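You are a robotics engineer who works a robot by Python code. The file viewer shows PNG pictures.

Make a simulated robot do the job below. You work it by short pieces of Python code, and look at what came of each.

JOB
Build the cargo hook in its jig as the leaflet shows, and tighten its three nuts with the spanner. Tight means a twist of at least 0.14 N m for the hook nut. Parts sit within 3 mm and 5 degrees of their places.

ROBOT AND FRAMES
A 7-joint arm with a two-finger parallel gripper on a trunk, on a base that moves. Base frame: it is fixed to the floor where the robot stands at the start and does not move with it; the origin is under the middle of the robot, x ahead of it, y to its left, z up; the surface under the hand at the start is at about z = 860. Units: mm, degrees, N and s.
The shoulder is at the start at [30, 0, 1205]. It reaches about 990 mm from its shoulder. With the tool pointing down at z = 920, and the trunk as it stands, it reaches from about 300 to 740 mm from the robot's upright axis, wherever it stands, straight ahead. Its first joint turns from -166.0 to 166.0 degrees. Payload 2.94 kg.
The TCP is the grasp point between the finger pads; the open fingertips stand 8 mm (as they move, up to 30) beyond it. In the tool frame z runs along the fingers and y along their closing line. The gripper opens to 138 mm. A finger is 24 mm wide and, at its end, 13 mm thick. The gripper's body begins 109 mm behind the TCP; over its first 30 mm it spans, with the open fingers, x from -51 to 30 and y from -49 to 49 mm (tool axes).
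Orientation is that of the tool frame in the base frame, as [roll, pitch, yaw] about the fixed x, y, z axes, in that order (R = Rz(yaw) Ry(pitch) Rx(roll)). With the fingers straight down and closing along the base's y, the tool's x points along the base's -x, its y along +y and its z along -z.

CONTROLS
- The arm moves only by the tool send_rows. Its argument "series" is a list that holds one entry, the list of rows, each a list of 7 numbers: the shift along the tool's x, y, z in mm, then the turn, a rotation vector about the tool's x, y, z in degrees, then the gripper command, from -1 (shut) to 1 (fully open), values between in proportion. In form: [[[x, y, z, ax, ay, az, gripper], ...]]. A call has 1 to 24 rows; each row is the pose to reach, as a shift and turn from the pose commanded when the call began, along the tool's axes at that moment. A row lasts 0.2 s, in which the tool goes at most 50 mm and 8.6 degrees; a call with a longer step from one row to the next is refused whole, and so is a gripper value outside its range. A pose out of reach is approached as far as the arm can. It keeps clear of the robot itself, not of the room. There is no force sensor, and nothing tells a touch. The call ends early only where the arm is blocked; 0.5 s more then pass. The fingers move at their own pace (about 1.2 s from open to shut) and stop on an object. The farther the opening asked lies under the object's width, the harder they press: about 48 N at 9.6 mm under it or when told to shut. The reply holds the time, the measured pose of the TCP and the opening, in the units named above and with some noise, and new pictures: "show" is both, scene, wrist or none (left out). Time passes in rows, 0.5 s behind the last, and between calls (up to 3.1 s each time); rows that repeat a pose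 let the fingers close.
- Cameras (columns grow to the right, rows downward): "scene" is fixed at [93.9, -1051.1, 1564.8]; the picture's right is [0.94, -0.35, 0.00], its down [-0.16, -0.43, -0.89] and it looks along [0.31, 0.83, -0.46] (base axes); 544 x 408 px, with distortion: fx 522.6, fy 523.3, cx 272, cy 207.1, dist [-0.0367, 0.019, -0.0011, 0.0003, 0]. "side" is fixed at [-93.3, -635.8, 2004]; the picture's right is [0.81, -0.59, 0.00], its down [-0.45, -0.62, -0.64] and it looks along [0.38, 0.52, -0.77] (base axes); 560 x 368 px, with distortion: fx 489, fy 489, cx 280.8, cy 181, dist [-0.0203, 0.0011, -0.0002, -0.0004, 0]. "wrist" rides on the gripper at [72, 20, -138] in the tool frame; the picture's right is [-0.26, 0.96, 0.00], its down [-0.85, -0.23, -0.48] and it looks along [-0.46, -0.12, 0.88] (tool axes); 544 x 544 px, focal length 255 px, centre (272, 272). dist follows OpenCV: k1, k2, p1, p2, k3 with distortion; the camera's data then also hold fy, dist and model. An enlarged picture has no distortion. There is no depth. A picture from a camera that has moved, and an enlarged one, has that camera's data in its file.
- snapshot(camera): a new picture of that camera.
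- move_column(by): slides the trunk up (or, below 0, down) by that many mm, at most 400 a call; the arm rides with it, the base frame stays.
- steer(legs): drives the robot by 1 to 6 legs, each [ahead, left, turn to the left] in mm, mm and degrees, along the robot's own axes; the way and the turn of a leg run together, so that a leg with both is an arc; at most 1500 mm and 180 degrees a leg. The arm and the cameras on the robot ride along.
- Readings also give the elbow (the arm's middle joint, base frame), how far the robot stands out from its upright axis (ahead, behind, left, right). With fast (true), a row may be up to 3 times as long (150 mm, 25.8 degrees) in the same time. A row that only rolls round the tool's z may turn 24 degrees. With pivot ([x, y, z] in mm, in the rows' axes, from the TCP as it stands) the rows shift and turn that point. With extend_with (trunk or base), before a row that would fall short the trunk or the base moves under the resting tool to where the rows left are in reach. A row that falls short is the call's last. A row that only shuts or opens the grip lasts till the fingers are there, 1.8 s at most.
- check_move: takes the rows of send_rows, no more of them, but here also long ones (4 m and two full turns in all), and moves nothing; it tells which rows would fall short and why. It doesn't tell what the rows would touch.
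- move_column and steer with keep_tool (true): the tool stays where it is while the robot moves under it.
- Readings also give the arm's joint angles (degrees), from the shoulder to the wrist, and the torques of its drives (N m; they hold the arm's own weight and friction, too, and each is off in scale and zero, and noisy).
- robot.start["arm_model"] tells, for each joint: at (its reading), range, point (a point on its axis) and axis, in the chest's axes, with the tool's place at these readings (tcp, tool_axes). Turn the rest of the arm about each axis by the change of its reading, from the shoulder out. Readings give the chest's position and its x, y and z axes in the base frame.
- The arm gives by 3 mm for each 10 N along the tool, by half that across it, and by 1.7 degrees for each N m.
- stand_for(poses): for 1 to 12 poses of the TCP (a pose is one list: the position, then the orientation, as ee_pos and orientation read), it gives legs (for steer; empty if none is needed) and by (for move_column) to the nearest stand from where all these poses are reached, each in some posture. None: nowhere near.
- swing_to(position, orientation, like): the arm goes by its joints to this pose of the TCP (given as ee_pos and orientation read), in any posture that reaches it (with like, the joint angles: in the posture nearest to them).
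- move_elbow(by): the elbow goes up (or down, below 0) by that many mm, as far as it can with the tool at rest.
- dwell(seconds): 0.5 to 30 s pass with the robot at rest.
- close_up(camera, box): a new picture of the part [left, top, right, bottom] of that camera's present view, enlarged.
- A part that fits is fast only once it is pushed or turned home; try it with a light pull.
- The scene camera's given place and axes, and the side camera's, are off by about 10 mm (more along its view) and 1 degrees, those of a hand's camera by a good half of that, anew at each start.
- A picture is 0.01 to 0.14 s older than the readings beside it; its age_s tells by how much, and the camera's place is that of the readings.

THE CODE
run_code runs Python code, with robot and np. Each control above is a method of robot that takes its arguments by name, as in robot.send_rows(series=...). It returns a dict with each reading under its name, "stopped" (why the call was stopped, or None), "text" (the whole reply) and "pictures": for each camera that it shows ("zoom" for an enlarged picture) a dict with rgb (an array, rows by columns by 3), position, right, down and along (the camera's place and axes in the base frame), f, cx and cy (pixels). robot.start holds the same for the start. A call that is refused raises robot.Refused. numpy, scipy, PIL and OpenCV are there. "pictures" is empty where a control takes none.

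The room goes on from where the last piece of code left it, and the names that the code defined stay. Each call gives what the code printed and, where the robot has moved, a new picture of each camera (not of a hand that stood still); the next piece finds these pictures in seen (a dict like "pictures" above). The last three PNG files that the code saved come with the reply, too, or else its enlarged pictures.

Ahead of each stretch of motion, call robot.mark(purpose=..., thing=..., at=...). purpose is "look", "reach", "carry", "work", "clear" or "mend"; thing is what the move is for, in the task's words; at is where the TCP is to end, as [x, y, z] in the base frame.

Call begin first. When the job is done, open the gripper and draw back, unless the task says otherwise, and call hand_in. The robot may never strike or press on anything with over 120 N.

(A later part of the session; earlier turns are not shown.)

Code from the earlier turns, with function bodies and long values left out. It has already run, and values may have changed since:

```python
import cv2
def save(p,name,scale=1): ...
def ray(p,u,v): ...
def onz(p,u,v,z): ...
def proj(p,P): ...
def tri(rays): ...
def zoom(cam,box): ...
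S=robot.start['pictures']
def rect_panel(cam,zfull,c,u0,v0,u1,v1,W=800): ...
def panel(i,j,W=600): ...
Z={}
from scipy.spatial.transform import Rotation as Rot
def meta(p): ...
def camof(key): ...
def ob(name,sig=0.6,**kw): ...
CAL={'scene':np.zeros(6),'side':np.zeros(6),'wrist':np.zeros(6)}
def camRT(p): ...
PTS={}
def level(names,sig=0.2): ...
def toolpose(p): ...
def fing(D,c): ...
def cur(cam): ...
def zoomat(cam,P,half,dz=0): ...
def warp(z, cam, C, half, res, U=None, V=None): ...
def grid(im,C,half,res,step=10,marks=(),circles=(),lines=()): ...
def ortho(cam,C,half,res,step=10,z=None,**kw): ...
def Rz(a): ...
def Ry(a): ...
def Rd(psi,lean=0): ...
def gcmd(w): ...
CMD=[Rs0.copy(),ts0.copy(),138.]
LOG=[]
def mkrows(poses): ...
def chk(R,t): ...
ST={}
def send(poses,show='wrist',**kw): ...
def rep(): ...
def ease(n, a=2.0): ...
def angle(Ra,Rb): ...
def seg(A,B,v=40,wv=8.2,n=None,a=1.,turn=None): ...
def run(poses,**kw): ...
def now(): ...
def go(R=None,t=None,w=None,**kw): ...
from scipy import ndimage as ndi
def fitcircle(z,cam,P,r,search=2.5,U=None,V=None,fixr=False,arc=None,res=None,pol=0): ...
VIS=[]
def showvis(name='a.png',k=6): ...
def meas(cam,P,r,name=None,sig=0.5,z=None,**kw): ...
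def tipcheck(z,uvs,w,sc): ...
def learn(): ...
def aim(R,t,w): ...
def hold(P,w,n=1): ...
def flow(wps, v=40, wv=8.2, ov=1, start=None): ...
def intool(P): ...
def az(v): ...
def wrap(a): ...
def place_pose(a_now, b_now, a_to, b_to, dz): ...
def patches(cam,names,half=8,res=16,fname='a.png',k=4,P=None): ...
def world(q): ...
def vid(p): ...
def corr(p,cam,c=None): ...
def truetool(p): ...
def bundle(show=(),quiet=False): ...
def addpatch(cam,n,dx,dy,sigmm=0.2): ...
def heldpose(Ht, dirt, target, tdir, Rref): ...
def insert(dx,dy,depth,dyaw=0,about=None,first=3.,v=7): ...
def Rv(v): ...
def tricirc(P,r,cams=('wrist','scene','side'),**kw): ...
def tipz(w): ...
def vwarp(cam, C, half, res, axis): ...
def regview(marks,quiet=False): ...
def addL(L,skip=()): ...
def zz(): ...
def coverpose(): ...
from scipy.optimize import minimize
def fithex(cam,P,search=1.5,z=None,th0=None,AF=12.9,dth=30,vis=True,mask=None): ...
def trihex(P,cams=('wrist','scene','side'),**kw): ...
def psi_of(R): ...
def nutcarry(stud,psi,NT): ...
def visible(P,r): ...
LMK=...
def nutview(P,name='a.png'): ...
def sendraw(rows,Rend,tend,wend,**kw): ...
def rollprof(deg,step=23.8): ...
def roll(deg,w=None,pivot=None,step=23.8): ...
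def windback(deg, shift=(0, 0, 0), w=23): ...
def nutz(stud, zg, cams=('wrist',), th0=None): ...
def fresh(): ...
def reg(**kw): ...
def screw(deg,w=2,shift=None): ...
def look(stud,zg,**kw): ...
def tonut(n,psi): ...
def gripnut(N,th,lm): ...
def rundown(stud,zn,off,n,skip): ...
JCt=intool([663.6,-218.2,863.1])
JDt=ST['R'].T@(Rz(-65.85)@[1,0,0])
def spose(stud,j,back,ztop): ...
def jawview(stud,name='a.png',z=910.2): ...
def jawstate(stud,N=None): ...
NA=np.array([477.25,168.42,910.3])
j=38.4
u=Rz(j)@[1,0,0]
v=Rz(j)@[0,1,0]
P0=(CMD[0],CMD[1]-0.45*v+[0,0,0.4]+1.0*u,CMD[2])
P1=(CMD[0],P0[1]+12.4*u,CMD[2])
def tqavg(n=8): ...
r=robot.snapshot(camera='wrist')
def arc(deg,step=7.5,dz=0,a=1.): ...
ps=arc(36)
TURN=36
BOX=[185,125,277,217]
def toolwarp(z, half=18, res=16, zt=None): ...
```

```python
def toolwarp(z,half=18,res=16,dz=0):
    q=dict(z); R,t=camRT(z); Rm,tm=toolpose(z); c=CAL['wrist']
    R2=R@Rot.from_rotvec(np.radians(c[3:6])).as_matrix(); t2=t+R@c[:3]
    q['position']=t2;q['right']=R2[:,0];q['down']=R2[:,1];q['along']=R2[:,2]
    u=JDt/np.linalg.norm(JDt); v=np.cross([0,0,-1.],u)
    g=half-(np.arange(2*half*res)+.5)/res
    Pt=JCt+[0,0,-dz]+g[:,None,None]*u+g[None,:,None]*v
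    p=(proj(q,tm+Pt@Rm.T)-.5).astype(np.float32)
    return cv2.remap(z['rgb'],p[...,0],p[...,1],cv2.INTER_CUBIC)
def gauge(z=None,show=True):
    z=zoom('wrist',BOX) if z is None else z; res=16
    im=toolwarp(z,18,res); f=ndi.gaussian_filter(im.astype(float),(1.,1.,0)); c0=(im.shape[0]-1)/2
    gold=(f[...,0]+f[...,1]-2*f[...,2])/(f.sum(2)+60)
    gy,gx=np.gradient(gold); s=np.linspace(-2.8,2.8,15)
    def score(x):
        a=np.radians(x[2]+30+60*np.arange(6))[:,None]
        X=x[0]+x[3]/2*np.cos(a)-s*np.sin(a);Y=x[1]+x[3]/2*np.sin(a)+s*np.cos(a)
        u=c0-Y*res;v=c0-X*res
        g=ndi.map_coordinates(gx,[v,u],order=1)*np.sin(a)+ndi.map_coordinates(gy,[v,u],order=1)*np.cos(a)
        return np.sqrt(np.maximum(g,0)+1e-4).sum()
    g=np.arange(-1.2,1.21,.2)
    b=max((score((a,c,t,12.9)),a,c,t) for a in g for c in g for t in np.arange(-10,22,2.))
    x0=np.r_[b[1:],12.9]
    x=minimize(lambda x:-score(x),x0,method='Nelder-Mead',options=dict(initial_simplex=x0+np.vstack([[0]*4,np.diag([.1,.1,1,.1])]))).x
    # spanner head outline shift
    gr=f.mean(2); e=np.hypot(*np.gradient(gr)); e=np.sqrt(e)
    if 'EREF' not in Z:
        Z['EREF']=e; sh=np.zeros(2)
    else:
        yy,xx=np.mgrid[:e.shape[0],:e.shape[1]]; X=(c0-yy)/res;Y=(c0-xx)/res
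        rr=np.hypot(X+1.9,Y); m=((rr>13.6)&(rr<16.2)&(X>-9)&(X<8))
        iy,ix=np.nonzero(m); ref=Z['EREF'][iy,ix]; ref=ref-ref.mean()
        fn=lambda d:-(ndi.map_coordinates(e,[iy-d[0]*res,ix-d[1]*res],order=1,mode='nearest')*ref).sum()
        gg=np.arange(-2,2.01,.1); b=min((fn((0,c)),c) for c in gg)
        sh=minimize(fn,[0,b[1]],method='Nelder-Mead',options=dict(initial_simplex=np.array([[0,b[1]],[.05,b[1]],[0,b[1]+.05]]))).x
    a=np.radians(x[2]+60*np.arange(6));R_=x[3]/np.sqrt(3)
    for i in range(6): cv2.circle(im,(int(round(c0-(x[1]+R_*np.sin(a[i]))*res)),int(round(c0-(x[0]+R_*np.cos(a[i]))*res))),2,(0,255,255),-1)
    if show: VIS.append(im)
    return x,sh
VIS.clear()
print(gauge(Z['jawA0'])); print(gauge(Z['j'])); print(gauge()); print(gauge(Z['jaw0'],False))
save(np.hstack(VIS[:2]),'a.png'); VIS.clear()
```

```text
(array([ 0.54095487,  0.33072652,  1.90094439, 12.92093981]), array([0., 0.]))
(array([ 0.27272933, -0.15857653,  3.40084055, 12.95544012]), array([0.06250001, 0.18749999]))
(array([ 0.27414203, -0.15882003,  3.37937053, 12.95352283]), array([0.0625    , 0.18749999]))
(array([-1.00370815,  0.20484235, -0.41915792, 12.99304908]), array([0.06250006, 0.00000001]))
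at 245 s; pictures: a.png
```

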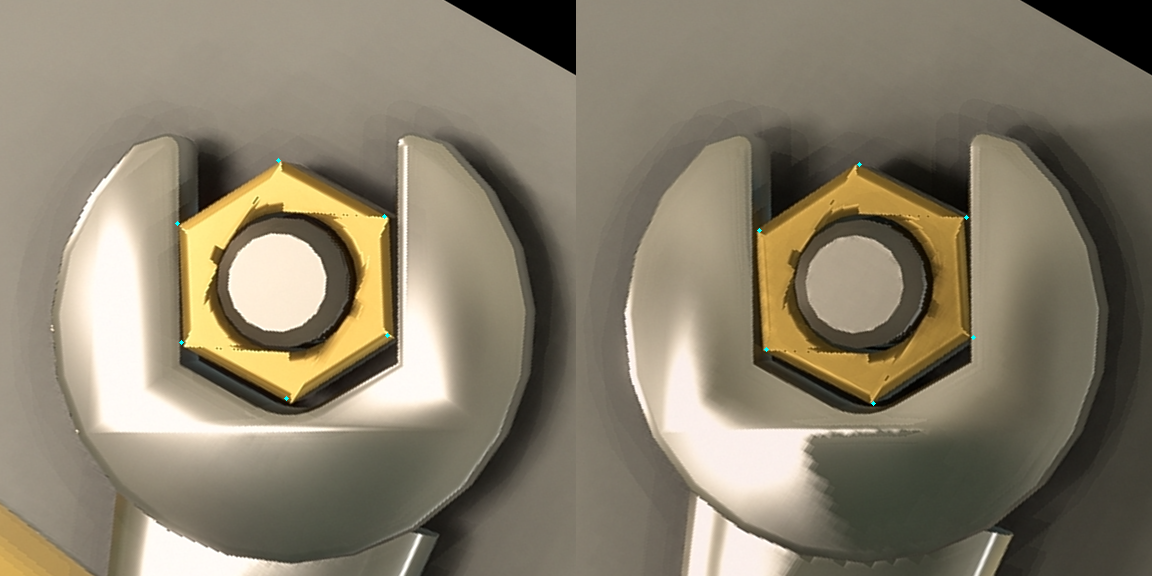

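```python
HIST=[]
def look(tag):
    x,sh=gauge(show=False); r=ST['r']; er=np.degrees(Rot.from_matrix(ST['R']@CMD[0].T).as_rotvec())
    HIST.append((tag,x,sh,r['joint torques'],ST['t']-CMD[1],er))
    print(tag,'nut',x[:3].round(2),'shift',sh.round(2),'tq',r['joint torques'],'err',(ST['t']-CMD[1]).round(1),'yaw err %.2f'%er[2],'w',r['grip_width'])
    return x,sh,r['joint torques'][6]
look(TURN)
for i in range(16):
    r=send(arc(4,dz=-0.3 if i==0 else 0)); TURN+=4
    x,sh,tq=look(TURN)
    if r['stopped'] or sh[1]>0.42 or tq>0.1 or x[2]>6: break
reg(skip=('sA',)); jawstate('sA',NA); VIS.clear(); gauge(); save(VIS[0],'a.png'); VIS.clear()
```

```text
36 nut [ 0.27 -0.16  3.38] shift [0.06 0.19] tq [0.6, -10.12, 2.32, -6.54, -0.29, -0.46, -0.03] err [ 0.7 -0.5  0.9] yaw err 0.38 w 14.1
40 nut [ 0.28 -0.16  3.3 ] shift [0.06 0.19] tq [1.15, -10.23, 2.09, -6.52, -0.24, -0.38, -0.13] err [-0.2  0.8  2.4] yaw err 0.12 w 14.1
44 nut [0.24 0.31 3.72] shift [0.06 0.19] tq [0.95, -10.22, 2.1, -6.3, -0.16, -0.32, -0.11] err [ 0.2 -0.7  1.4] yaw err 0.20 w 14.1
48 nut [ 0.29 -0.16  3.09] shift [0.06 0.19] tq [0.11, -9.84, 3.32, -6.88, -0.06, -0.89, -0.26] err [-0.1  1.2  0.7] yaw err -0.01 w 14.1
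52 nut [0.25 0.32 3.27] shift [0.06 0.19] tq [-0.99, -10.58, 2.91, -7.4, -0.18, -0.97, -0.24] err [-0.1  1.2  1.8] yaw err -0.14 w 14.1
56 nut [0.24 0.31 3.72] shift [0.06 0.19] tq [0.8, -10.61, 2.18, -7.49, -0.41, -1.27, -0.26] err [1.6 0.6 1.1] yaw err -0.18 w 14.1
60 nut [ 0.25 -0.2   3.22] shift [0.06 0.06] tq [0.69, -10.73, 1.98, -8.29, -0.42, -1.72, -0.34] err [0.  1.8 2.1] yaw err -0.36 w 14.1
64 nut [ 0.24 -0.17  3.15] shift [0.06 0.06] tq [0.51, -11.18, 0.83, -8.0, -0.52, -1.29, -0.23] err [1.2 0.8 1.6] yaw err -0.06 w 14.1
68 nut [0.08 0.38 2.53] shift [0.06 0.06] tq [0.19, -10.58, 1.52, -7.96, -0.38, -0.74, -0.18] err [-0.   2.1 -1.1] yaw err -0.15 w 14.1
72 nut [0.08 0.31 2.82] shift [0.06 0.06] tq [0.81, -11.46, 0.1, -8.32, -0.64, -0.69, -0.24] err [0.6 0.9 0.3] yaw err -0.04 w 14.1
76 nut [0.05 0.27 2.8 ] shift [0.06 0.06] tq [0.52, -11.93, 1.05, -7.95, -0.56, -1.13, -0.27] err [-0.5  2.   0.9] yaw err 0.24 w 14.1
80 nut [0.05 0.28 3.24] shift [0.06 0.06] tq [2.04, -11.37, -0.34, -7.77, -0.7, -0.79, -0.24] err [-0.   0.8  0.9] yaw err -0.22 w 14.1
84 nut [0.06 0.28 2.89] shift [0.06 0.06] tq [1.03, -12.09, 0.99, -8.41, -0.5, -0.73, -0.28] err [0.2 0.5 0.8] yaw err 0.21 w 14.1
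88 nut [0.1  0.25 2.56] shift [0.06 0.06] tq [1.1, -11.93, 0.37, -8.13, -0.44, -0.47, -0.25] err [0.5 0.2 1.3] yaw err 0.01 w 14.1
92 nut [0.08 0.19 2.9 ] shift [0.06 0.06] tq [0.69, -13.1, -0.74, -9.43, -0.7, -1.38, -0.3] err [1.1 0.7 1.4] yaw err -0.16 w 14.1
96 nut [0.09 0.15 3.05] shift [0.06 0.06] tq [0.81, -12.03, 0.79, -8.86, -0.41, -1.43, -0.34] err [0.4 1.2 0.7] yaw err -0.11 w 14.1
100 nut [0.23 0.1  3.15] shift [0.12 0.06] tq [1.34, -11.97, -0.24, -9.19, -0.69, -1.28, -0.34] err [-0.2  1.8  1.8] yaw err -0.02 w 14.1
['cL', 'sB']
 true-cmd [0.98 0.45 0.9 ] true-ee [ 0.01 -0.2  -0.61] view [ 1.22 -1.31 -0.94 -0.03  0.03  0.09] res [-0.12  0.05  0.1  -0.08]
jaw [477.34 168.33 910.07] dir -61.40 nut ahead -0.12 left -0.03 tq [1.34, -11.97, -0.24, -9.19, -0.69, -1.28, -0.34]
at 254 s; pictures: scene, wrist, side, a.png
```

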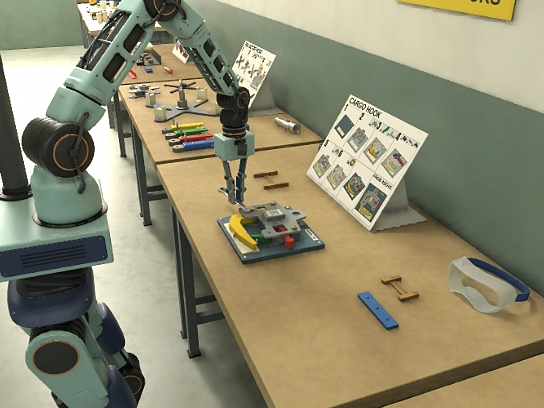

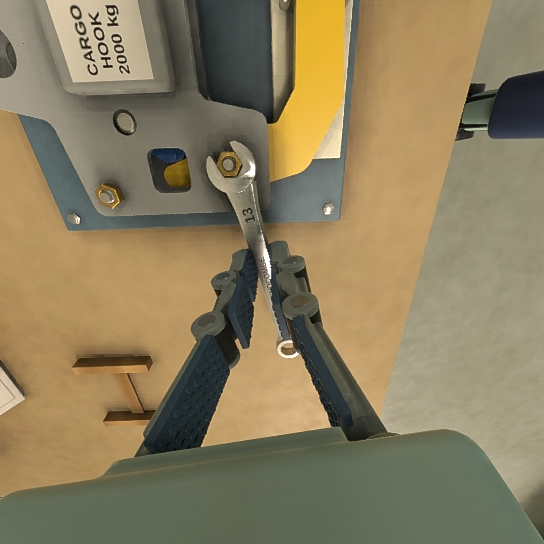

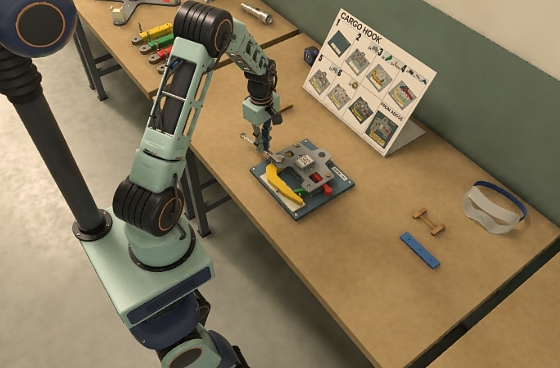

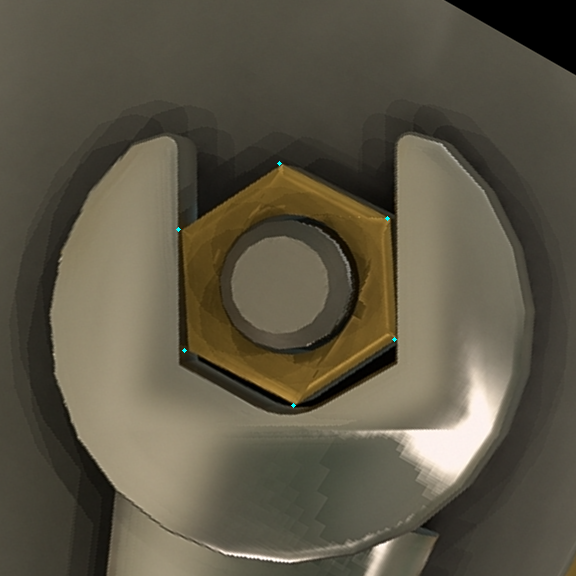

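```python
am=robot.start['arm_model']; print(am)
print(len(LOG))
for L in LOG[-22:]: print(L['clock'],L['q'],L['tq'])
print(ST['r']['text'])
```

```text
{'at': [-14.03, 9.74, 0.64, 114.45, -0.12, 55.81, 14.73], 'range': [[-164.0, 164.0], [-84.0, 118.0], [-147.0, 147.0], [2.0, 147.0], [-164.0, 164.0], [-115.0, 115.0], [-172.0, 172.0]], 'point': [[30.0, 0.0, -140.0], [30.0, 0.0, 0.0], [47.7, 4.4, 106.4], [121.7, 23.3, 349.0], [229.9, 51.7, 314.4], [420.3, 101.8, 180.6], [420.3, 101.8, 110.6]], 'axis': [[0.0, 0.0, -1.0], [-0.2425, 0.9702, 0.0], [0.1642, 0.041, 0.9856], [-0.2531, 0.9674, 0.0019], [0.8, 0.2104, -0.5619], [-0.2543, 0.9671, 0.0001], [0.0, 0.0001, -1.0]], 'slides': [False, False, False, False, False, False, False], 'tcp': [420.3, 101.8, -91.4], 'tool_axes': [[-1.0, 0.0001, 0.0], [0.0001, 1.0, 0.0001], [0.0, 0.0001, -1.0]]}
108
235.2 [16.5, 61.3, 5.6, 64.4, -6.2, 54.4, -108.5] [0.36, -15.22, 1.22, -8.24, -0.15, -0.12, -0.03]
236.7 [16.6, 63.3, 5.7, 63.6, -6.5, 53.2, -108.9] [0.4, -14.38, 1.38, -7.05, -0.1, 0.32, -0.09]
241.1 [6.7, 32.6, 29.3, 125.0, -31.9, 29.6, -156.5] [0.02, -9.22, 3.07, -5.74, -0.19, -0.15, -0.08]
242.0 [4.3, 33.3, 27.5, 123.5, -30.6, 29.9, -157.1] [-0.57, -8.9, 4.59, -7.04, -0.19, -1.12, -0.22]
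243.3 [3.6, 34.5, 27.7, 121.1, -30.5, 31.3, -156.9] [-0.55, -9.7, 3.65, -7.32, -0.09, -0.59, -0.09]
244.9 [-9.2, 33.6, 19.3, 119.2, -21.7, 30.2, -122.9] [0.6, -10.12, 2.32, -6.54, -0.29, -0.46, -0.03]
245.5 [-10.7, 33.6, 18.3, 118.7, -20.7, 30.2, -119.1] [1.15, -10.23, 2.09, -6.52, -0.24, -0.38, -0.13]
246.0 [-12.1, 33.8, 17.3, 118.1, -19.8, 30.5, -115.6] [0.95, -10.22, 2.1, -6.3, -0.16, -0.32, -0.11]
246.4 [-13.6, 34.1, 16.3, 117.2, -18.8, 30.9, -111.7] [0.11, -9.84, 3.32, -6.88, -0.06, -0.89, -0.26]
247.1 [-14.4, 34.5, 15.7, 116.3, -17.5, 31.3, -108.6] [-0.99, -10.58, 2.91, -7.4, -0.18, -0.97, -0.24]
247.6 [-15.5, 34.8, 14.8, 115.4, -16.4, 31.7, -105.3] [0.8, -10.61, 2.18, -7.49, -0.41, -1.27, -0.26]
248.2 [-17.0, 35.3, 13.6, 114.2, -15.4, 32.4, -101.4] [0.69, -10.73, 1.98, -8.29, -0.42, -1.72, -0.34]
248.7 [-17.7, 35.6, 13.0, 113.4, -14.4, 32.8, -98.6] [0.51, -11.18, 0.83, -8.0, -0.52, -1.29, -0.23]
249.3 [-18.8, 36.0, 12.0, 112.5, -13.4, 32.9, -95.2] [0.19, -10.58, 1.52, -7.96, -0.38, -0.74, -0.18]
250.0 [-19.6, 36.2, 11.2, 111.9, -12.4, 32.8, -92.1] [0.81, -11.46, 0.1, -8.32, -0.64, -0.69, -0.24]
250.4 [-20.6, 36.7, 10.3, 110.7, -11.4, 33.6, -88.9] [0.52, -11.93, 1.05, -7.95, -0.56, -1.13, -0.27]
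251.0 [-21.2, 37.2, 9.5, 109.5, -10.1, 34.2, -85.8] [2.04, -11.37, -0.34, -7.77, -0.7, -0.79, -0.24]
251.6 [-22.3, 37.5, 8.5, 108.8, -9.4, 34.3, -82.5] [1.03, -12.09, 0.99, -8.41, -0.5, -0.73, -0.28]
252.3 [-24.3, 37.9, 5.8, 107.6, -6.3, 34.9, -81.1] [1.1, -11.93, 0.37, -8.13, -0.44, -0.47, -0.25]
252.8 [-24.9, 38.4, 5.0, 106.4, -5.2, 35.7, -78.0] [0.69, -13.1, -0.74, -9.43, -0.7, -1.38, -0.3]
253.4 [-25.6, 39.0, 4.1, 105.1, -4.3, 36.5, -74.8] [0.81, -12.03, 0.79, -8.86, -0.41, -1.43, -0.34]
253.9 [-26.5, 39.3, 3.0, 104.3, -3.5, 36.8, -71.5] [1.34, -11.97, -0.24, -9.19, -0.69, -1.28, -0.34]
clock: 253.9
ee_pos: [459.3, 234.3, 935.2]
orientation: [179.8, -0.3, -76.9]
grip_width: 14.1
joint angles: [-26.5, 39.3, 3.0, 104.3, -3.5, 36.8, -71.5]
joint torques: [1.34, -11.97, -0.24, -9.19, -0.69, -1.28, -0.34]
elbow: [259.6, 115.4, 1470.3]
joints allow a turn about the tool's z of: [290.0, -140.0]
trunk travel left (down, up): [-431.0, 23.0]
robot x, y, heading: [-1.7, -0.8, 0.0]
stands out: [512.0, 283.0, 289.0, 283.0]
chest position: [-0.2, -0.2, 1209.3]
chest axes: [[1.0, 0.0, 0.0004], [0.0, 1.0, -0.0001], [-0.0004, 0.0001, 1.0]]
at 254 s; pictures: none, as the robot has not moved
```

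```python
def fk(q):
    Rs=[];ps=[];ax=[];R=np.eye(3);t=np.zeros(3)
    for i in range(7):
        a=np.array(am['axis'][i]);p=np.array(am['point'][i]); aw=R@a; pw=R@p+t
        ax.append(aw/np.linalg.norm(aw));ps.append(pw)
        Q=Rv(ax[-1]*(q[i]-am['at'][i])); R=Q@R; t=Q@(t-pw)+pw; Rs.append(R.copy())
    return np.array(ax),np.array(ps),Rs,R@np.array(am['tcp'])+t,R@np.array(am['tool_axes']).T
def greg(q):
    ax,ps,Rs,tcp,Rt=fk(q); Y=np.zeros((7,7*4)); g=np.array([0,0,9.81])
    for l in range(7):
        for j in range(l+1):
            Y[j,4*l]=ax[j]@np.cross((ps[l]-ps[j])/1000,g)
            for k in range(3): Y[j,4*l+1+k]=ax[j]@np.cross(Rs[l][:,k],g)
    return Y
Q=np.array([L['q'] for L in LOG]);TQ=np.array([L['tq'] for L in LOG]); dQ=np.vstack([np.zeros(7),np.diff(Q,axis=0)])
free=np.arange(1,len(LOG)-17)
Ys=np.array([greg(q) for q in Q]); res=np.zeros_like(TQ); GP=[]
for j in range(7):
    A=np.c_[Ys[:,j,:],np.ones(len(Q)),np.tanh(dQ[:,j]/0.3)]
    w=np.ones(len(free))
    for it in range(10):
        lam=np.r_[np.ones(28)*.3,0,0]
        p=np.linalg.lstsq(np.vstack([A[free]*w[:,None],np.diag(lam)]),np.r_[TQ[free,j]*w,np.zeros(30)],rcond=None)[0]
        e=TQ[free,j]-A[free]@p; s=1.48*np.median(abs(e)); w=1/np.sqrt(1+(e/(2*s))**2)
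    res[:,j]=TQ[:,j]-A@p; GP.append(p); print(j+1,'sigma %.3f'%s,'off %.2f fric %.2f'%(p[-2],p[-1]))
print(res[-20:].round(2))
print(TQ[:-17,6].round(2)); print(np.sign(dQ[:-17,6]))
```

```text
1 sigma 0.534 off 0.14 fric -0.02
2 sigma 0.627 off 5.12 fric -0.04
3 sigma 0.369 off 0.21 fric 0.06
4 sigma 0.657 off 1.30 fric 0.09
5 sigma 0.064 off -0.11 fric -0.00
6 sigma 0.171 off -1.75 fric -0.04
7 sigma 0.061 off -0.09 fric -0.01
[[-0.14 -0.41 -0.33  0.14 -0.1   0.01 -0.01]
 [-0.73  0.18  1.37 -0.96 -0.09 -0.91 -0.15]
 [-0.71 -0.34  0.2  -1.13  0.01 -0.37  0.  ]
 [ 0.44 -0.6  -0.03 -0.37 -0.17 -0.38  0.07]
 [ 0.99 -0.6  -0.14 -0.32 -0.12 -0.26 -0.03]
 [ 0.79 -0.49 -0.02 -0.09 -0.04 -0.19 -0.01]
 [-0.05  0.02  1.32 -0.64  0.07 -0.77 -0.16]
 [-1.15 -0.64  0.97 -1.15 -0.06 -0.85 -0.14]
 [ 0.64 -0.56  0.34 -1.21 -0.29 -1.16 -0.16]
 [ 0.53 -0.52  0.29 -1.97 -0.29 -1.63 -0.24]
 [ 0.35 -0.89 -0.8  -1.66 -0.39 -1.21 -0.13]
 [ 0.03 -0.16  0.01 -1.57 -0.25 -0.68 -0.08]
 [ 0.65 -0.97 -1.32 -1.89 -0.51 -0.64 -0.14]
 [ 0.36 -1.28 -0.25 -1.48 -0.43 -1.05 -0.17]
 [ 1.88 -0.59 -1.55 -1.25 -0.57 -0.72 -0.14]
 [ 0.87 -1.2  -0.09 -1.85 -0.37 -0.68 -0.18]
 [ 0.94 -0.88 -0.36 -1.5  -0.31 -0.41 -0.15]
 [ 0.53 -1.91 -1.36 -2.75 -0.57 -1.32 -0.2 ]
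 [ 0.65 -0.68  0.29 -2.13 -0.28 -1.38 -0.24]
 [ 1.18 -0.51 -0.59 -2.4  -0.56 -1.24 -0.24]]
[-0.04 -0.06 -0.1  -0.06 -0.15 -0.13 -0.04 -0.07 -0.1  -0.1  -0.11 -0.17 -0.02 -0.1  -0.15 -0.18 -0.01 -0.11 -0.02  0.   -0.02 -0.05 -0.12 -0.16
 -0.14 -0.07 -0.15  0.   -0.09 -0.03 -0.1  -0.02 -0.16 -0.07 -0.19 -0.11 -0.13  0.05 -0.03 -0.03  0.2  -0.1  -0.01 -0.09 -0.08 -0.07 -0.09 -0.05
 -0.04 -0.15 -0.02 -0.16 -0.02 -0.16 -0.1  -0.08 -0.07 -0.16 -0.09 -0.11 -0.14 -0.01 -0.04 -0.06 -0.11 -0.12  0.02 -0.15 -0.03 -0.13 -0.07 -0.04
 -0.08 -0.15 -0.04 -0.06 -0.14 -0.17 -0.06 -0.11 -0.07 -0.05 -0.02 -0.03 -0.18 -0.09 -0.03 -0.09 -0.08 -0.22 -0.09]
[ 0.  1.  1.  1. -1.  1. -1. -1.  1. -1.  0.  1. -1.  1. -1. -1. -1. -1.  1.  1. -1.  0.  1. -1.  1.  0.  1. -1. -1.  1. -1. -1.  1. -1.  1.  0. -1.
 -1. -1.  0. -1.  1. -1.  1. -1.  1. -1.  1. -1.  1. -1.  1. -1.  1. -1.  1. -1. -1. -1. -1. -1.  1. -1.  1. -1.  1. -1.  1. -1.  1. -1. -1.  1. -1.
  1.  1. -1.  1. -1.  1. -1.  1. -1.  1. -1. -1. -1. -1. -1. -1.  1.]
at 254 s; pictures: none, as the robot has not moved
```

```python
SIG=np.array([.55,.63,.45,.66,.07,.2,.06])
def resid(q,tq):
    Y=greg(q); return np.array([tq[j]-(Y[j]@GP[j][:28]+GP[j][28]) for j in range(7)])
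def wrench(q,tq,cov=False):
    ax,ps,Rs,tcp,Rt=fk(q); pj=tcp+Rt@JCt
    Jm=np.array([np.r_[np.cross(ax[j],(pj-ps[j])/1000),ax[j]] for j in range(7)])  # tau = J @ (wrench the tool exerts on the nut)
    pri=np.array([30,30,3,.04,.04,3.])
    A=np.vstack([Jm/SIG[:,None],np.diag(1/pri)]); b=np.r_[resid(q,tq)/SIG,np.zeros(6)]
    W=np.linalg.lstsq(A,b,rcond=None)[0]; C=np.linalg.inv(A.T@A)
    return (W,np.sqrt(np.diag(C))) if cov else W
for L in LOG[-20:]:
    W,s=wrench(L['q'],L['tq'],True); print(L['clock'],'F on nut',W[:3].round(1),'cw twist %.2f +- %.2f'%(-W[5],s[5]))
```

```text
241.1 F on nut [ 0.2 -0.5  0.3] cw twist -0.04 +- 0.05
242.0 F on nut [ 2.1  2.6 -1.2] cw twist -0.05 +- 0.05
243.3 F on nut [1.1 1.1 0.2] cw twist 0.04 +- 0.05
244.9 F on nut [ 1.5 -0.1  0.2] cw twist 0.05 +- 0.06
245.5 F on nut [ 1.1 -0.2  0.2] cw twist -0.01 +- 0.06
246.0 F on nut [0.7 0.  0.2] cw twist 0.02 +- 0.06
246.4 F on nut [ 1.3  2.5 -1.2] cw twist 0.03 +- 0.06
247.1 F on nut [ 1.7  2.4 -0. ] cw twist 0.03 +- 0.06
247.6 F on nut [ 3.7  1.5 -1.5] cw twist 0.05 +- 0.07
248.2 F on nut [ 5.   2.5 -2.6] cw twist 0.11 +- 0.07
248.7 F on nut [ 4.4  0.9 -1.3] cw twist 0.11 +- 0.07
249.3 F on nut [ 2.6  0.7 -0.7] cw twist 0.05 +- 0.07
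250.0 F on nut [ 3.4 -0.6  0.1] cw twist 0.00 +- 0.07
250.4 F on nut [ 3.7  0.8 -0. ] cw twist 0.04 +- 0.07
251.0 F on nut [ 4.  -1.2 -1.2] cw twist 0.05 +- 0.07
251.6 F on nut [2.8 0.5 0.7] cw twist -0.00 +- 0.07
252.3 F on nut [ 2.1 -0.   0.6] cw twist -0.01 +- 0.07
252.8 F on nut [5.2 0.5 0.6] cw twist 0.14 +- 0.07
253.4 F on nut [ 4.4  1.8 -1.4] cw twist 0.08 +- 0.07
253.9 F on nut [ 4.9  0.3 -1.2] cw twist 0.07 +- 0.07
at 254 s; pictures: none, as the robot has not moved
```

```python
def look(tag):
    x,sh=gauge(show=False); r=ST['r']; er=np.degrees(Rot.from_matrix(ST['R']@CMD[0].T).as_rotvec())
    W=wrench(r['joint angles'],r['joint torques'])
    HIST.append((tag,x,sh,r['joint torques'],ST['t']-CMD[1],er,W))
    print(tag,'nut',x[:3].round(2),'shift',sh.round(2),'tq7',r['joint torques'][6],'F',W[:3].round(1),'twist %.2f'%-W[5],'err',(ST['t']-CMD[1]).round(1),'yaw err %.2f'%er[2],'w',r['grip_width'])
    return x,sh,W
def stroke(deg,off=(0,0,0)):
    ps=arc(deg); n=len(ps)
    return send([(R,t+np.array(off)*(i+1)/n,w) for i,(R,t,w) in enumerate(ps)])
off=[-0.6,-0.1,0]
for i in range(14):
    r=stroke(4,off); TURN+=4; off=[0,0,0]
    x,sh,W=look(TURN)
    if r['stopped'] or sh[1]>0.35 or -W[5]>0.24 or x[2]>5.5: break
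reg(skip=('sA',)); jawstate('sA',NA); VIS.clear(); gauge(); save(VIS[0],'a.png'); VIS.clear()
```

```text
104 nut [ 0.22 -0.28  3.5 ] shift [0.12 0.06] tq7 -0.25 F [ 3.3 -0.4 -1.6] twist 0.07 err [2.7 0.9 2.1] yaw err 0.10 w 14.1
108 nut [0.24 0.14 2.89] shift [0.12 0.06] tq7 -0.26 F [ 2.8  1.4 -1.4] twist 0.05 err [1.  0.  1.5] yaw err 0.00 w 14.1
112 nut [0.23 0.06 3.18] shift [0.12 0.06] tq7 -0.13 F [1.9 0.3 0.3] twist 0.05 err [1.9 1.4 0.3] yaw err 0.17 w 14.1
116 nut [0.24 0.24 2.77] shift [0.12 0.13] tq7 -0.11 F [ 1.1 -0.   0.7] twist 0.04 err [1.4 1.7 0.6] yaw err 0.29 w 14.1
120 nut [0.22 0.08 3.18] shift [0.12 0.12] tq7 -0.23 F [ 3.5 -0.1 -0.4] twist 0.10 err [0.8 1.3 1.3] yaw err 0.01 w 14.1
124 nut [ 0.21 -0.2   3.26] shift [0.06 0.13] tq7 -0.19 F [ 2.  -1.7  0.7] twist 0.07 err [1.2 0.4 2.9] yaw err -0.14 w 14.1
128 nut [ 0.21 -0.25  3.44] shift [0.06 0.06] tq7 -0.2 F [1.7 0.3 1.1] twist -0.02 err [2.  1.2 1.7] yaw err 0.00 w 14.1
132 nut [ 0.36 -0.38  3.17] shift [-0.06  0.5 ] tq7 -0.29 F [ 2.9 -0.5 -0.8] twist -0.01 err [1.6 0.9 1.5] yaw err -0.03 w 14.1
['cBig', 'cR', 'cL', 'sB']
 true-cmd [1.05 1.25 1.38] true-ee [ 0.36 -0.02 -0.43] view [-0.52  0.33 -0.07 -0.15 -0.11  0.94] res [-0.11 -0.   -0.01  0.09 -0.02 -0.    0.26 -0.13]
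jaw [477.79 168.81 910.43] dir -92.58 nut ahead 0.41 left -0.52 tq [0.68, -12.82, -1.32, -7.69, -0.59, -0.83, -0.29]
at 258 s; pictures: scene, wrist, side, a.png
```

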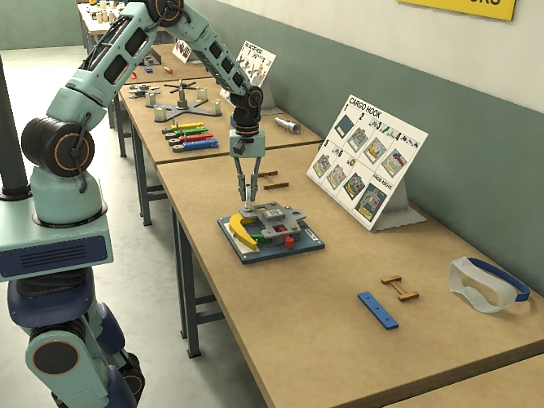

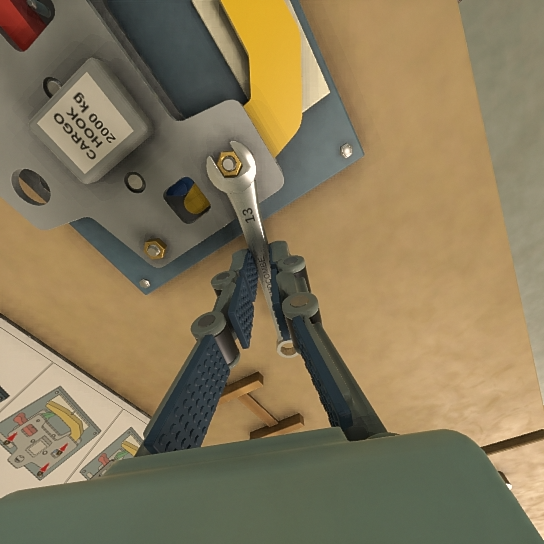

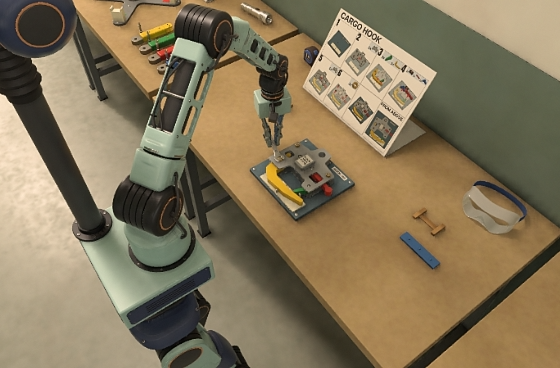

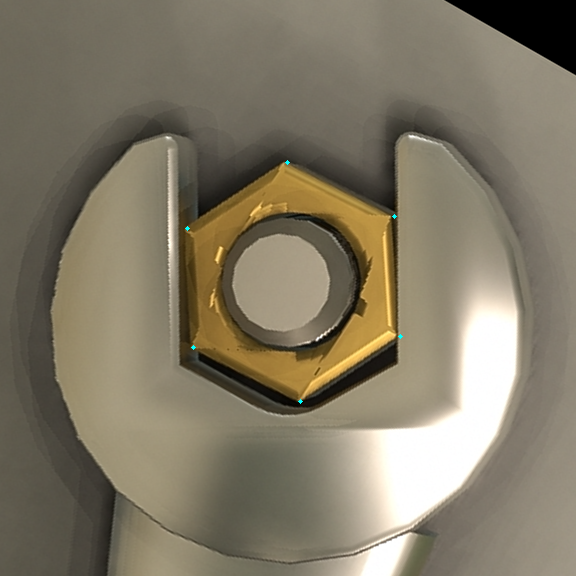

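```python
zs=[]
for s in ['sA','sB','sC']:
    P=np.r_[PTS[s][:2],908]
    row=[]
    for cam in ['scene','side']:
        z=zoomat(cam,P,12); im=z['rgb']; c=proj(corr(z,cam),P[None])[0]
        h=70; x0=int(np.clip(c[0]-h,0,im.shape[1]-2*h));y0=int(np.clip(c[1]-h,0,im.shape[0]-2*h))
        row.append(cv2.resize(im[y0:y0+2*h,x0:x0+2*h],(420,420),interpolation=cv2.INTER_CUBIC))
    zs.append(np.vstack(row))
save(np.hstack(zs),'a.png')
save(zoomat('wrist',np.r_[PTS['sB'][:2],907],12),'b.png',2)
save(zoomat('wrist',np.r_[PTS['sA'][:2],907],12),'c.png',2)
```

```text
at 258 s; pictures: a.png, b.png, c.png
```

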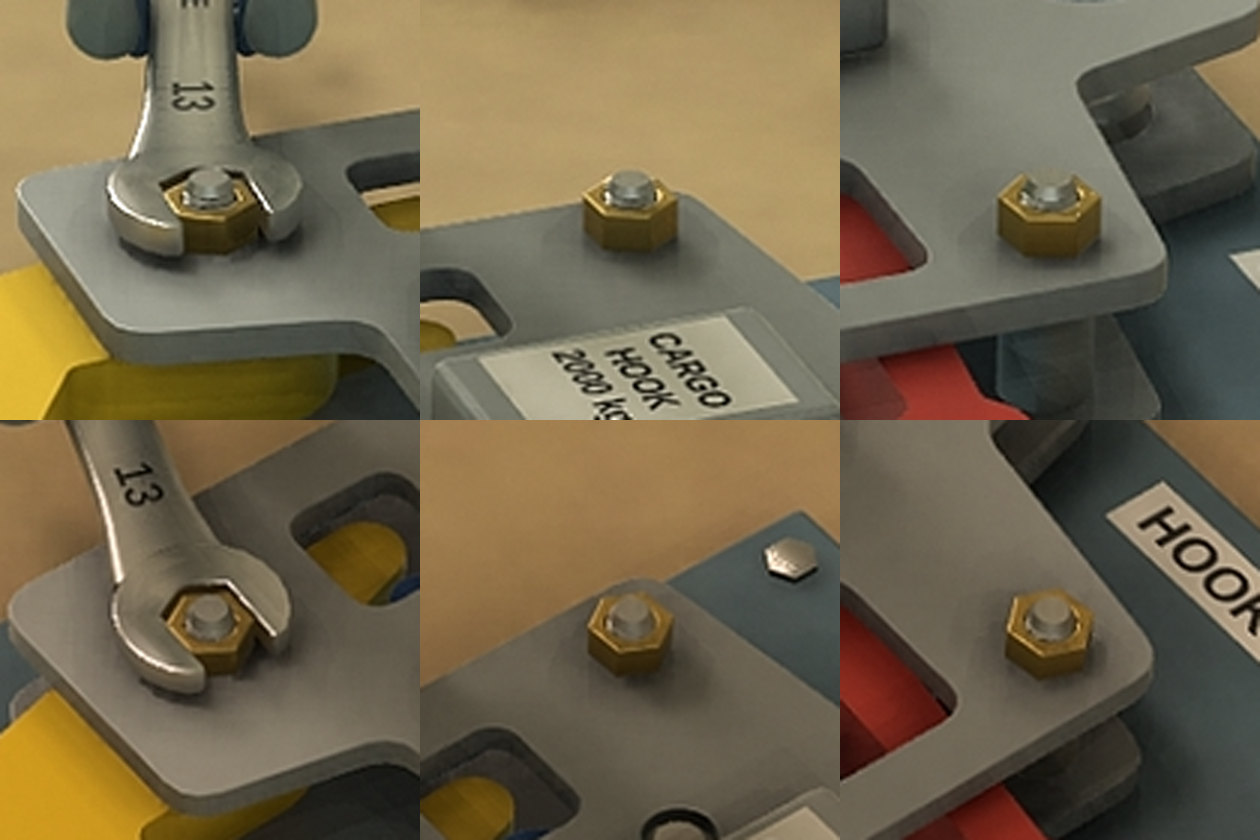

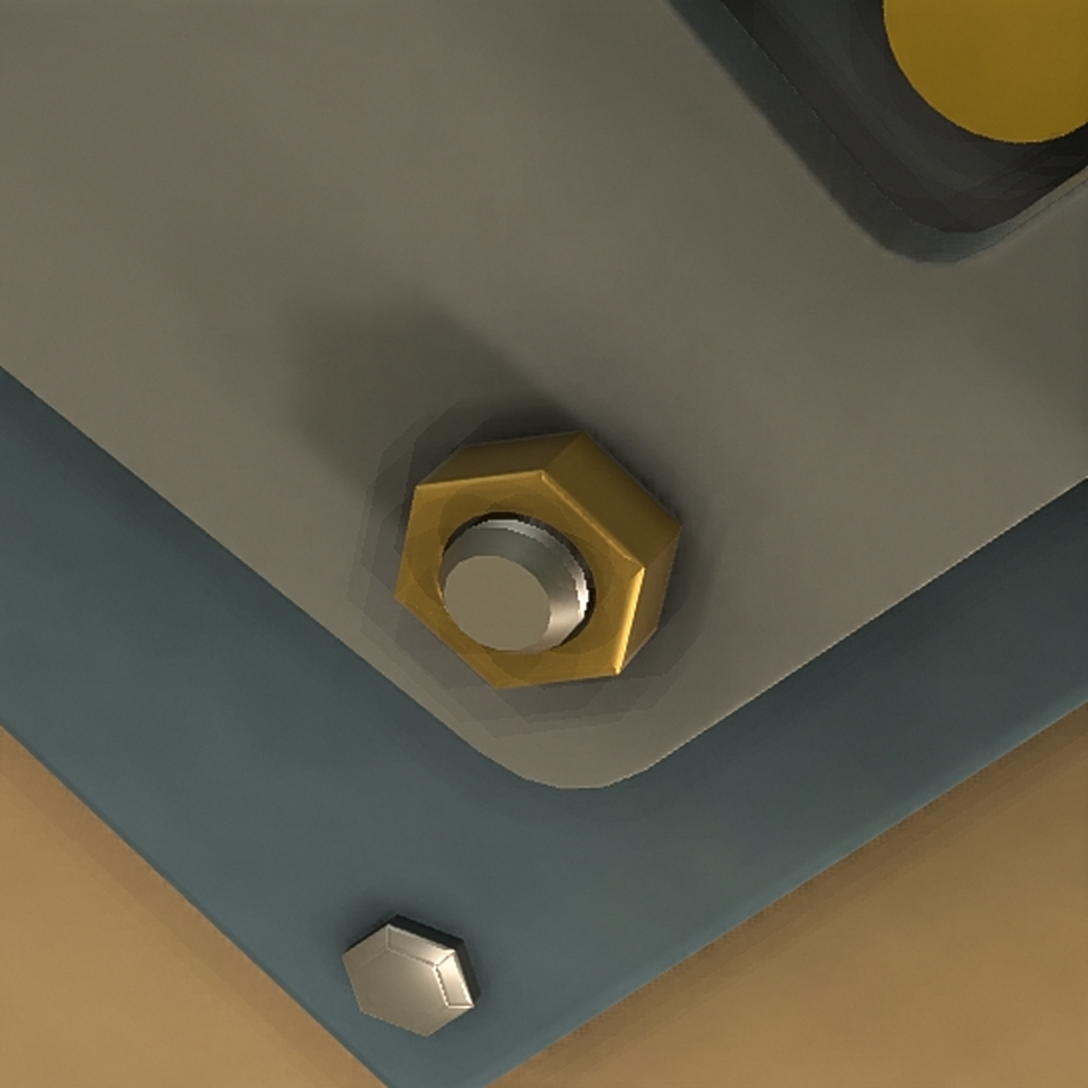

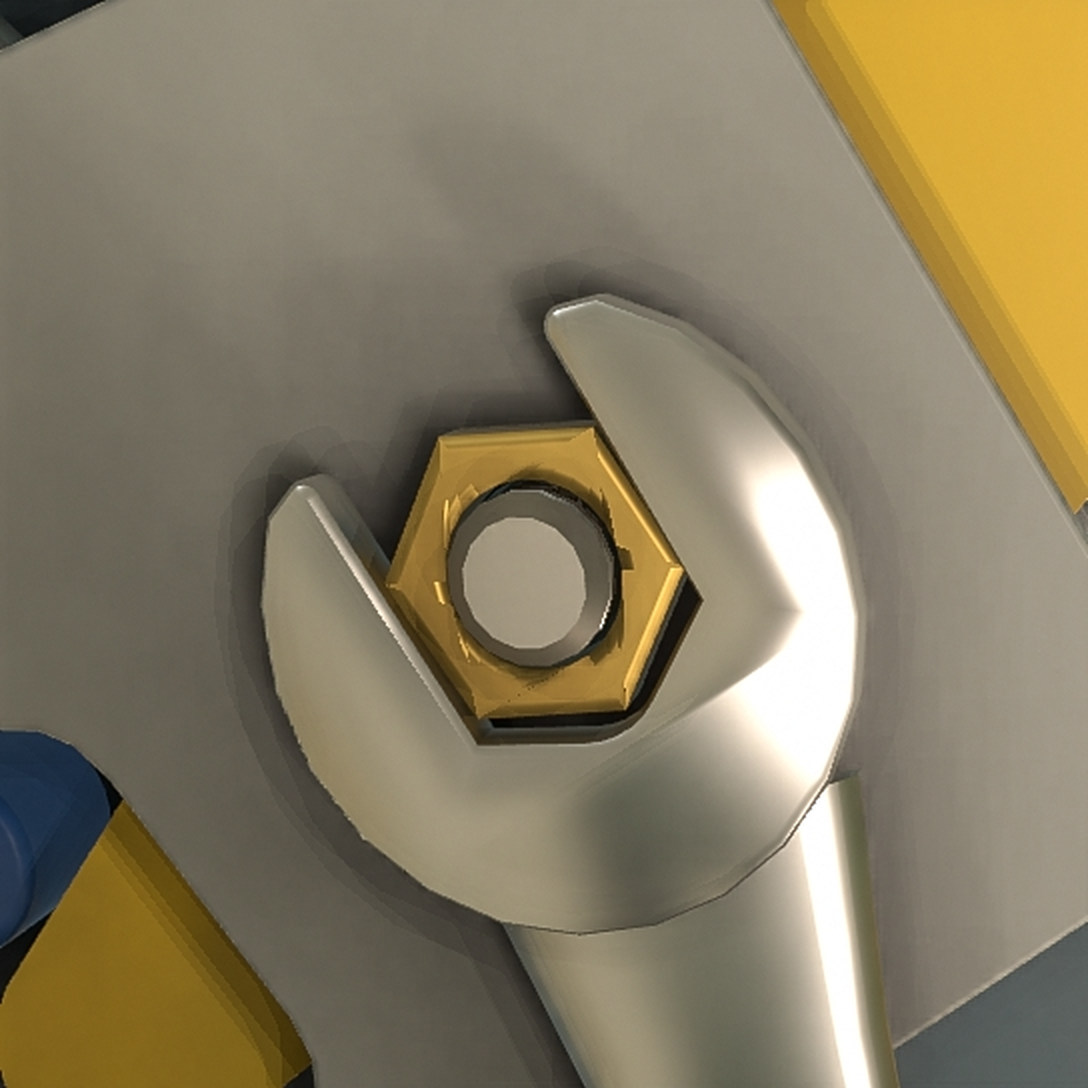

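```python
_g0=gauge
def spshift(im):
    # sideways shift of the spanner head from its two outer silhouette edges (first edge met from the outside)
    res=16; f=ndi.gaussian_filter(im.astype(float),(2.,.8,0)); e=np.abs(np.gradient(np.log(f+15),axis=1)).sum(2)
    out=[]
    for lo,hi in [(25,80),(505,560)]:
        rows=np.arange(230,420,6); cols=np.arange(lo,hi)
        if 'SIL' not in Z: Z['SIL']={}
        if lo not in Z['SIL']:
            xs=[]
            for y in rows:
                c=np.arange(40,130) if lo<100 else np.arange(470,560)
                p=e[y,c]; k=np.nonzero(p>0.45*p.max())[0]; k=k[0] if lo<100 else k[-1]
                k=max(k-3,0)+np.argmax(p[max(k-3,0):k+4]); xs.append(c[k])
            pf=np.polyfit(rows,xs,2); good=abs(np.polyval(pf,rows)-xs)<3; pf=np.polyfit(rows[good],np.array(xs)[good],2)
            Z['SIL'][lo]=np.polyval(pf,rows)
        xs=Z['SIL'][lo]; d=np.arange(-24,24.1,.25)
        sc=[np.minimum(ndi.map_coordinates(e,[rows,xs-k],order=1),.25).sum() for k in d]
        sc=ndi.gaussian_filter1d(sc,4); out.append(d[np.argmax(sc)]/res)
    return np.array(out)
def gauge(z=None,show=True):
    z=zoom('wrist',BOX) if z is None else z
    x,_=_g0(z,show); return x,spshift(toolwarp(z,18,16))
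print(gauge(Z['jaw0'],False)[1],gauge(Z['jawA0'],False)[1],gauge(Z['j'],False)[1],gauge(None,False)[1])
off=[-0.4,0.1,-0.2]
for i in range(8):
    r=stroke(4,off); TURN+=4; off=[0,0,0]
    x,sh,W=look(TURN)
    if r['stopped'] or sh.min()>0.35 or -W[5]>0.24 or x[2]>5.5: break
reg(skip=('sA',)); jawstate('sA',NA); VIS.clear(); gauge(); save(VIS[0],'a.png'); VIS.clear()
```

```text
[-0.015625  0.0625  ] [-0.53125 -0.5    ] [0.109375 0.21875 ] [0.       0.515625]
136 nut [ 0.2  -0.3   3.12] shift [0.02 0.5 ] tq7 -0.17 F [ 1.8 -0.3 -1.5] twist 0.06 err [2.1 1.3 2.2] yaw err -0.10 w 14.1
140 nut [-0.02  0.01  3.29] shift [0.02 0.48] tq7 -0.09 F [0.6 0.2 0.4] twist 0.01 err [1.4 0.5 1.7] yaw err 0.26 w 14.1
144 nut [-0.02 -0.    3.64] shift [0.02 0.44] tq7 -0.15 F [0.8 0.2 0.3] twist -0.04 err [ 1.2 -0.6  1. ] yaw err 0.15 w 14.1
148 nut [ 0.87 -0.08  3.36] shift [0.   0.39] tq7 -0.12 F [0.9 0.5 0.8] twist -0.02 err [2.7 2.4 0.2] yaw err 0.12 w 14.1
152 nut [1.03 0.5  3.11] shift [0.02 0.36] tq7 -0.18 F [ 2.4 -0.8 -0.2] twist 0.07 err [1.8 1.3 1.1] yaw err 0.11 w 14.1
156 nut [ 0.69 -0.24  3.29] shift [0.03 0.34] tq7 -0.09 F [ 1.   0.2 -0.2] twist 0.02 err [1.7 1.2 1. ] yaw err -0.06 w 14.1
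160 nut [ 0.73 -0.24  3.39] shift [0.03 0.3 ] tq7 -0.09 F [ 1.7 -0.2 -0.7] twist 0.07 err [2.7 1.5 0.2] yaw err 0.01 w 14.1
164 nut [ 0.94 -0.16  3.58] shift [0.03 0.3 ] tq7 -0.08 F [-0.  -0.5  0.5] twist 0.03 err [2.  1.1 1.2] yaw err 0.12 w 14.1
['cBig', 'cR', 'cL']
 true-cmd [2.64 1.25 0.64] true-ee [2.09 0.71 0.63] view [ 0.64  0.14 -0.54 -0.04  0.03  0.1 ] res [ 0.01 -0.08 -0.06  0.07  0.06  0.04]
jaw [478.2  169.06 909.36] dir -125.26 nut ahead 1.07 left -0.40 tq [-0.12, -13.2, -2.07, -7.14, -0.22, 0.04, -0.08]
at 263 s; pictures: scene, wrist, side, a.png
```

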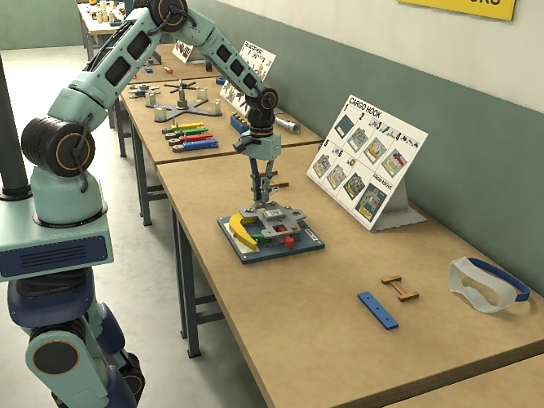

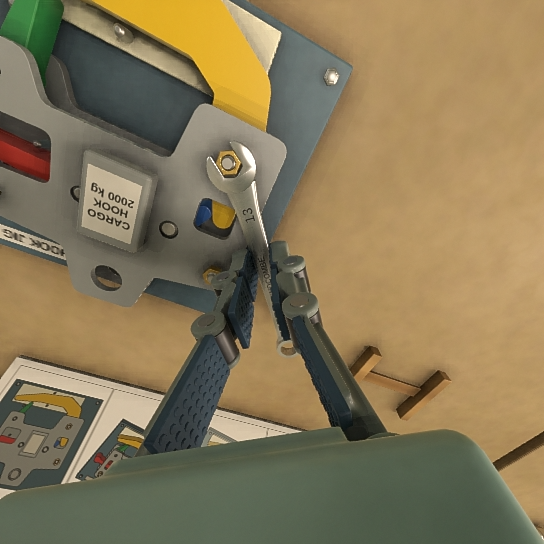

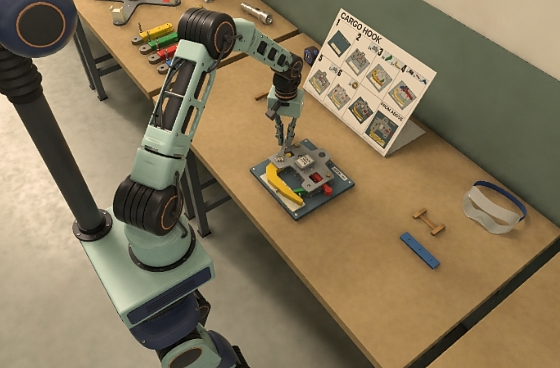

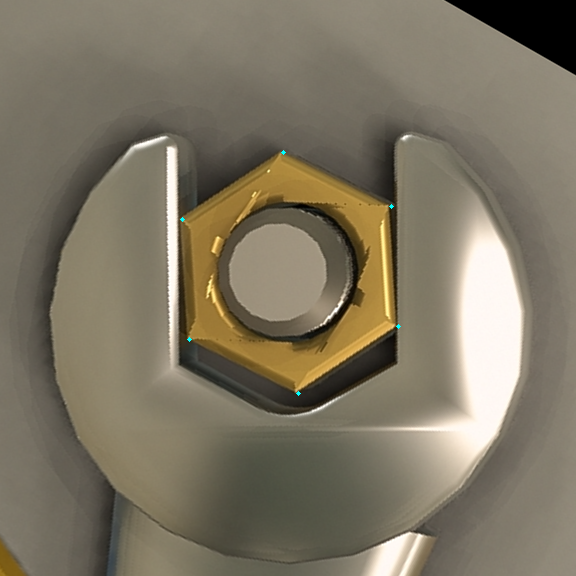

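```python
for c in ['scene','side']: S[c]=robot.snapshot(camera=c)['pictures'][c]
VIS.clear()
for s in ['sA','sC']:
    print(s); nutz(s,910.2,('scene','side'))
VIS.clear()
zs=[]
for s in ['sA','sC']:
    P=np.r_[PTS[s][:2],908]
    row=[]
    for cam in ['scene','side']:
        z=zoomat(cam,P,12); im=z['rgb']; pc=corr(z,cam); c=proj(pc,P[None])[0]
        h=35; k=8; x0=int(c[0]-h);y0=int(c[1]-h)
        o=cv2.resize(im[y0:y0+2*h,x0:x0+2*h],None,fx=k,fy=k,interpolation=cv2.INTER_CUBIC).copy()
        th={'sA':(-125.26-30+3.4),'sC':10}[s]
        for zt in [903.57,910.07]:
            a=np.radians(th+30+60*np.arange(6)); V=np.c_[PTS[s][0]+7.45*np.cos(a),PTS[s][1]+7.45*np.sin(a),np.full(6,zt)]
            for q in proj(pc,V): cv2.circle(o,(int((q[0]-x0)*k),int((q[1]-y0)*k)),2,(0,255,255),-1)
        a=np.radians(np.arange(0,360,30)); V=np.c_[PTS[s][0]+2.97*np.cos(a),PTS[s][1]+2.97*np.sin(a),np.full(12,913.6)]
        for q in proj(pc,V): cv2.circle(o,(int((q[0]-x0)*k),int((q[1]-y0)*k)),2,(255,0,255),-1)
        row.append(o)
    zs.append(np.vstack(row))
save(np.hstack(zs),'a.png')
print(PTS['sA'],PTS['sB'],PTS['sC'])
```

```text
sA
[('scene', np.float64(910.22), 'side', 0.53, 'th', np.float64(27.0)), ('side', np.float64(909.94), 'side', 0.68, 'th', np.float64(27.2))]
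sC
[('scene', np.float64(910.33), 'side', 0.61, 'th', np.float64(8.2)), ('side', np.float64(909.97), 'side', 0.59, 'th', np.float64(8.7))]
[477.20147885 168.3042407  913.6027749 ] [555.06767461 185.16561899 913.6066906 ] [557.03919756  35.36350512 913.62899976]
at 263 s; pictures: a.png
```

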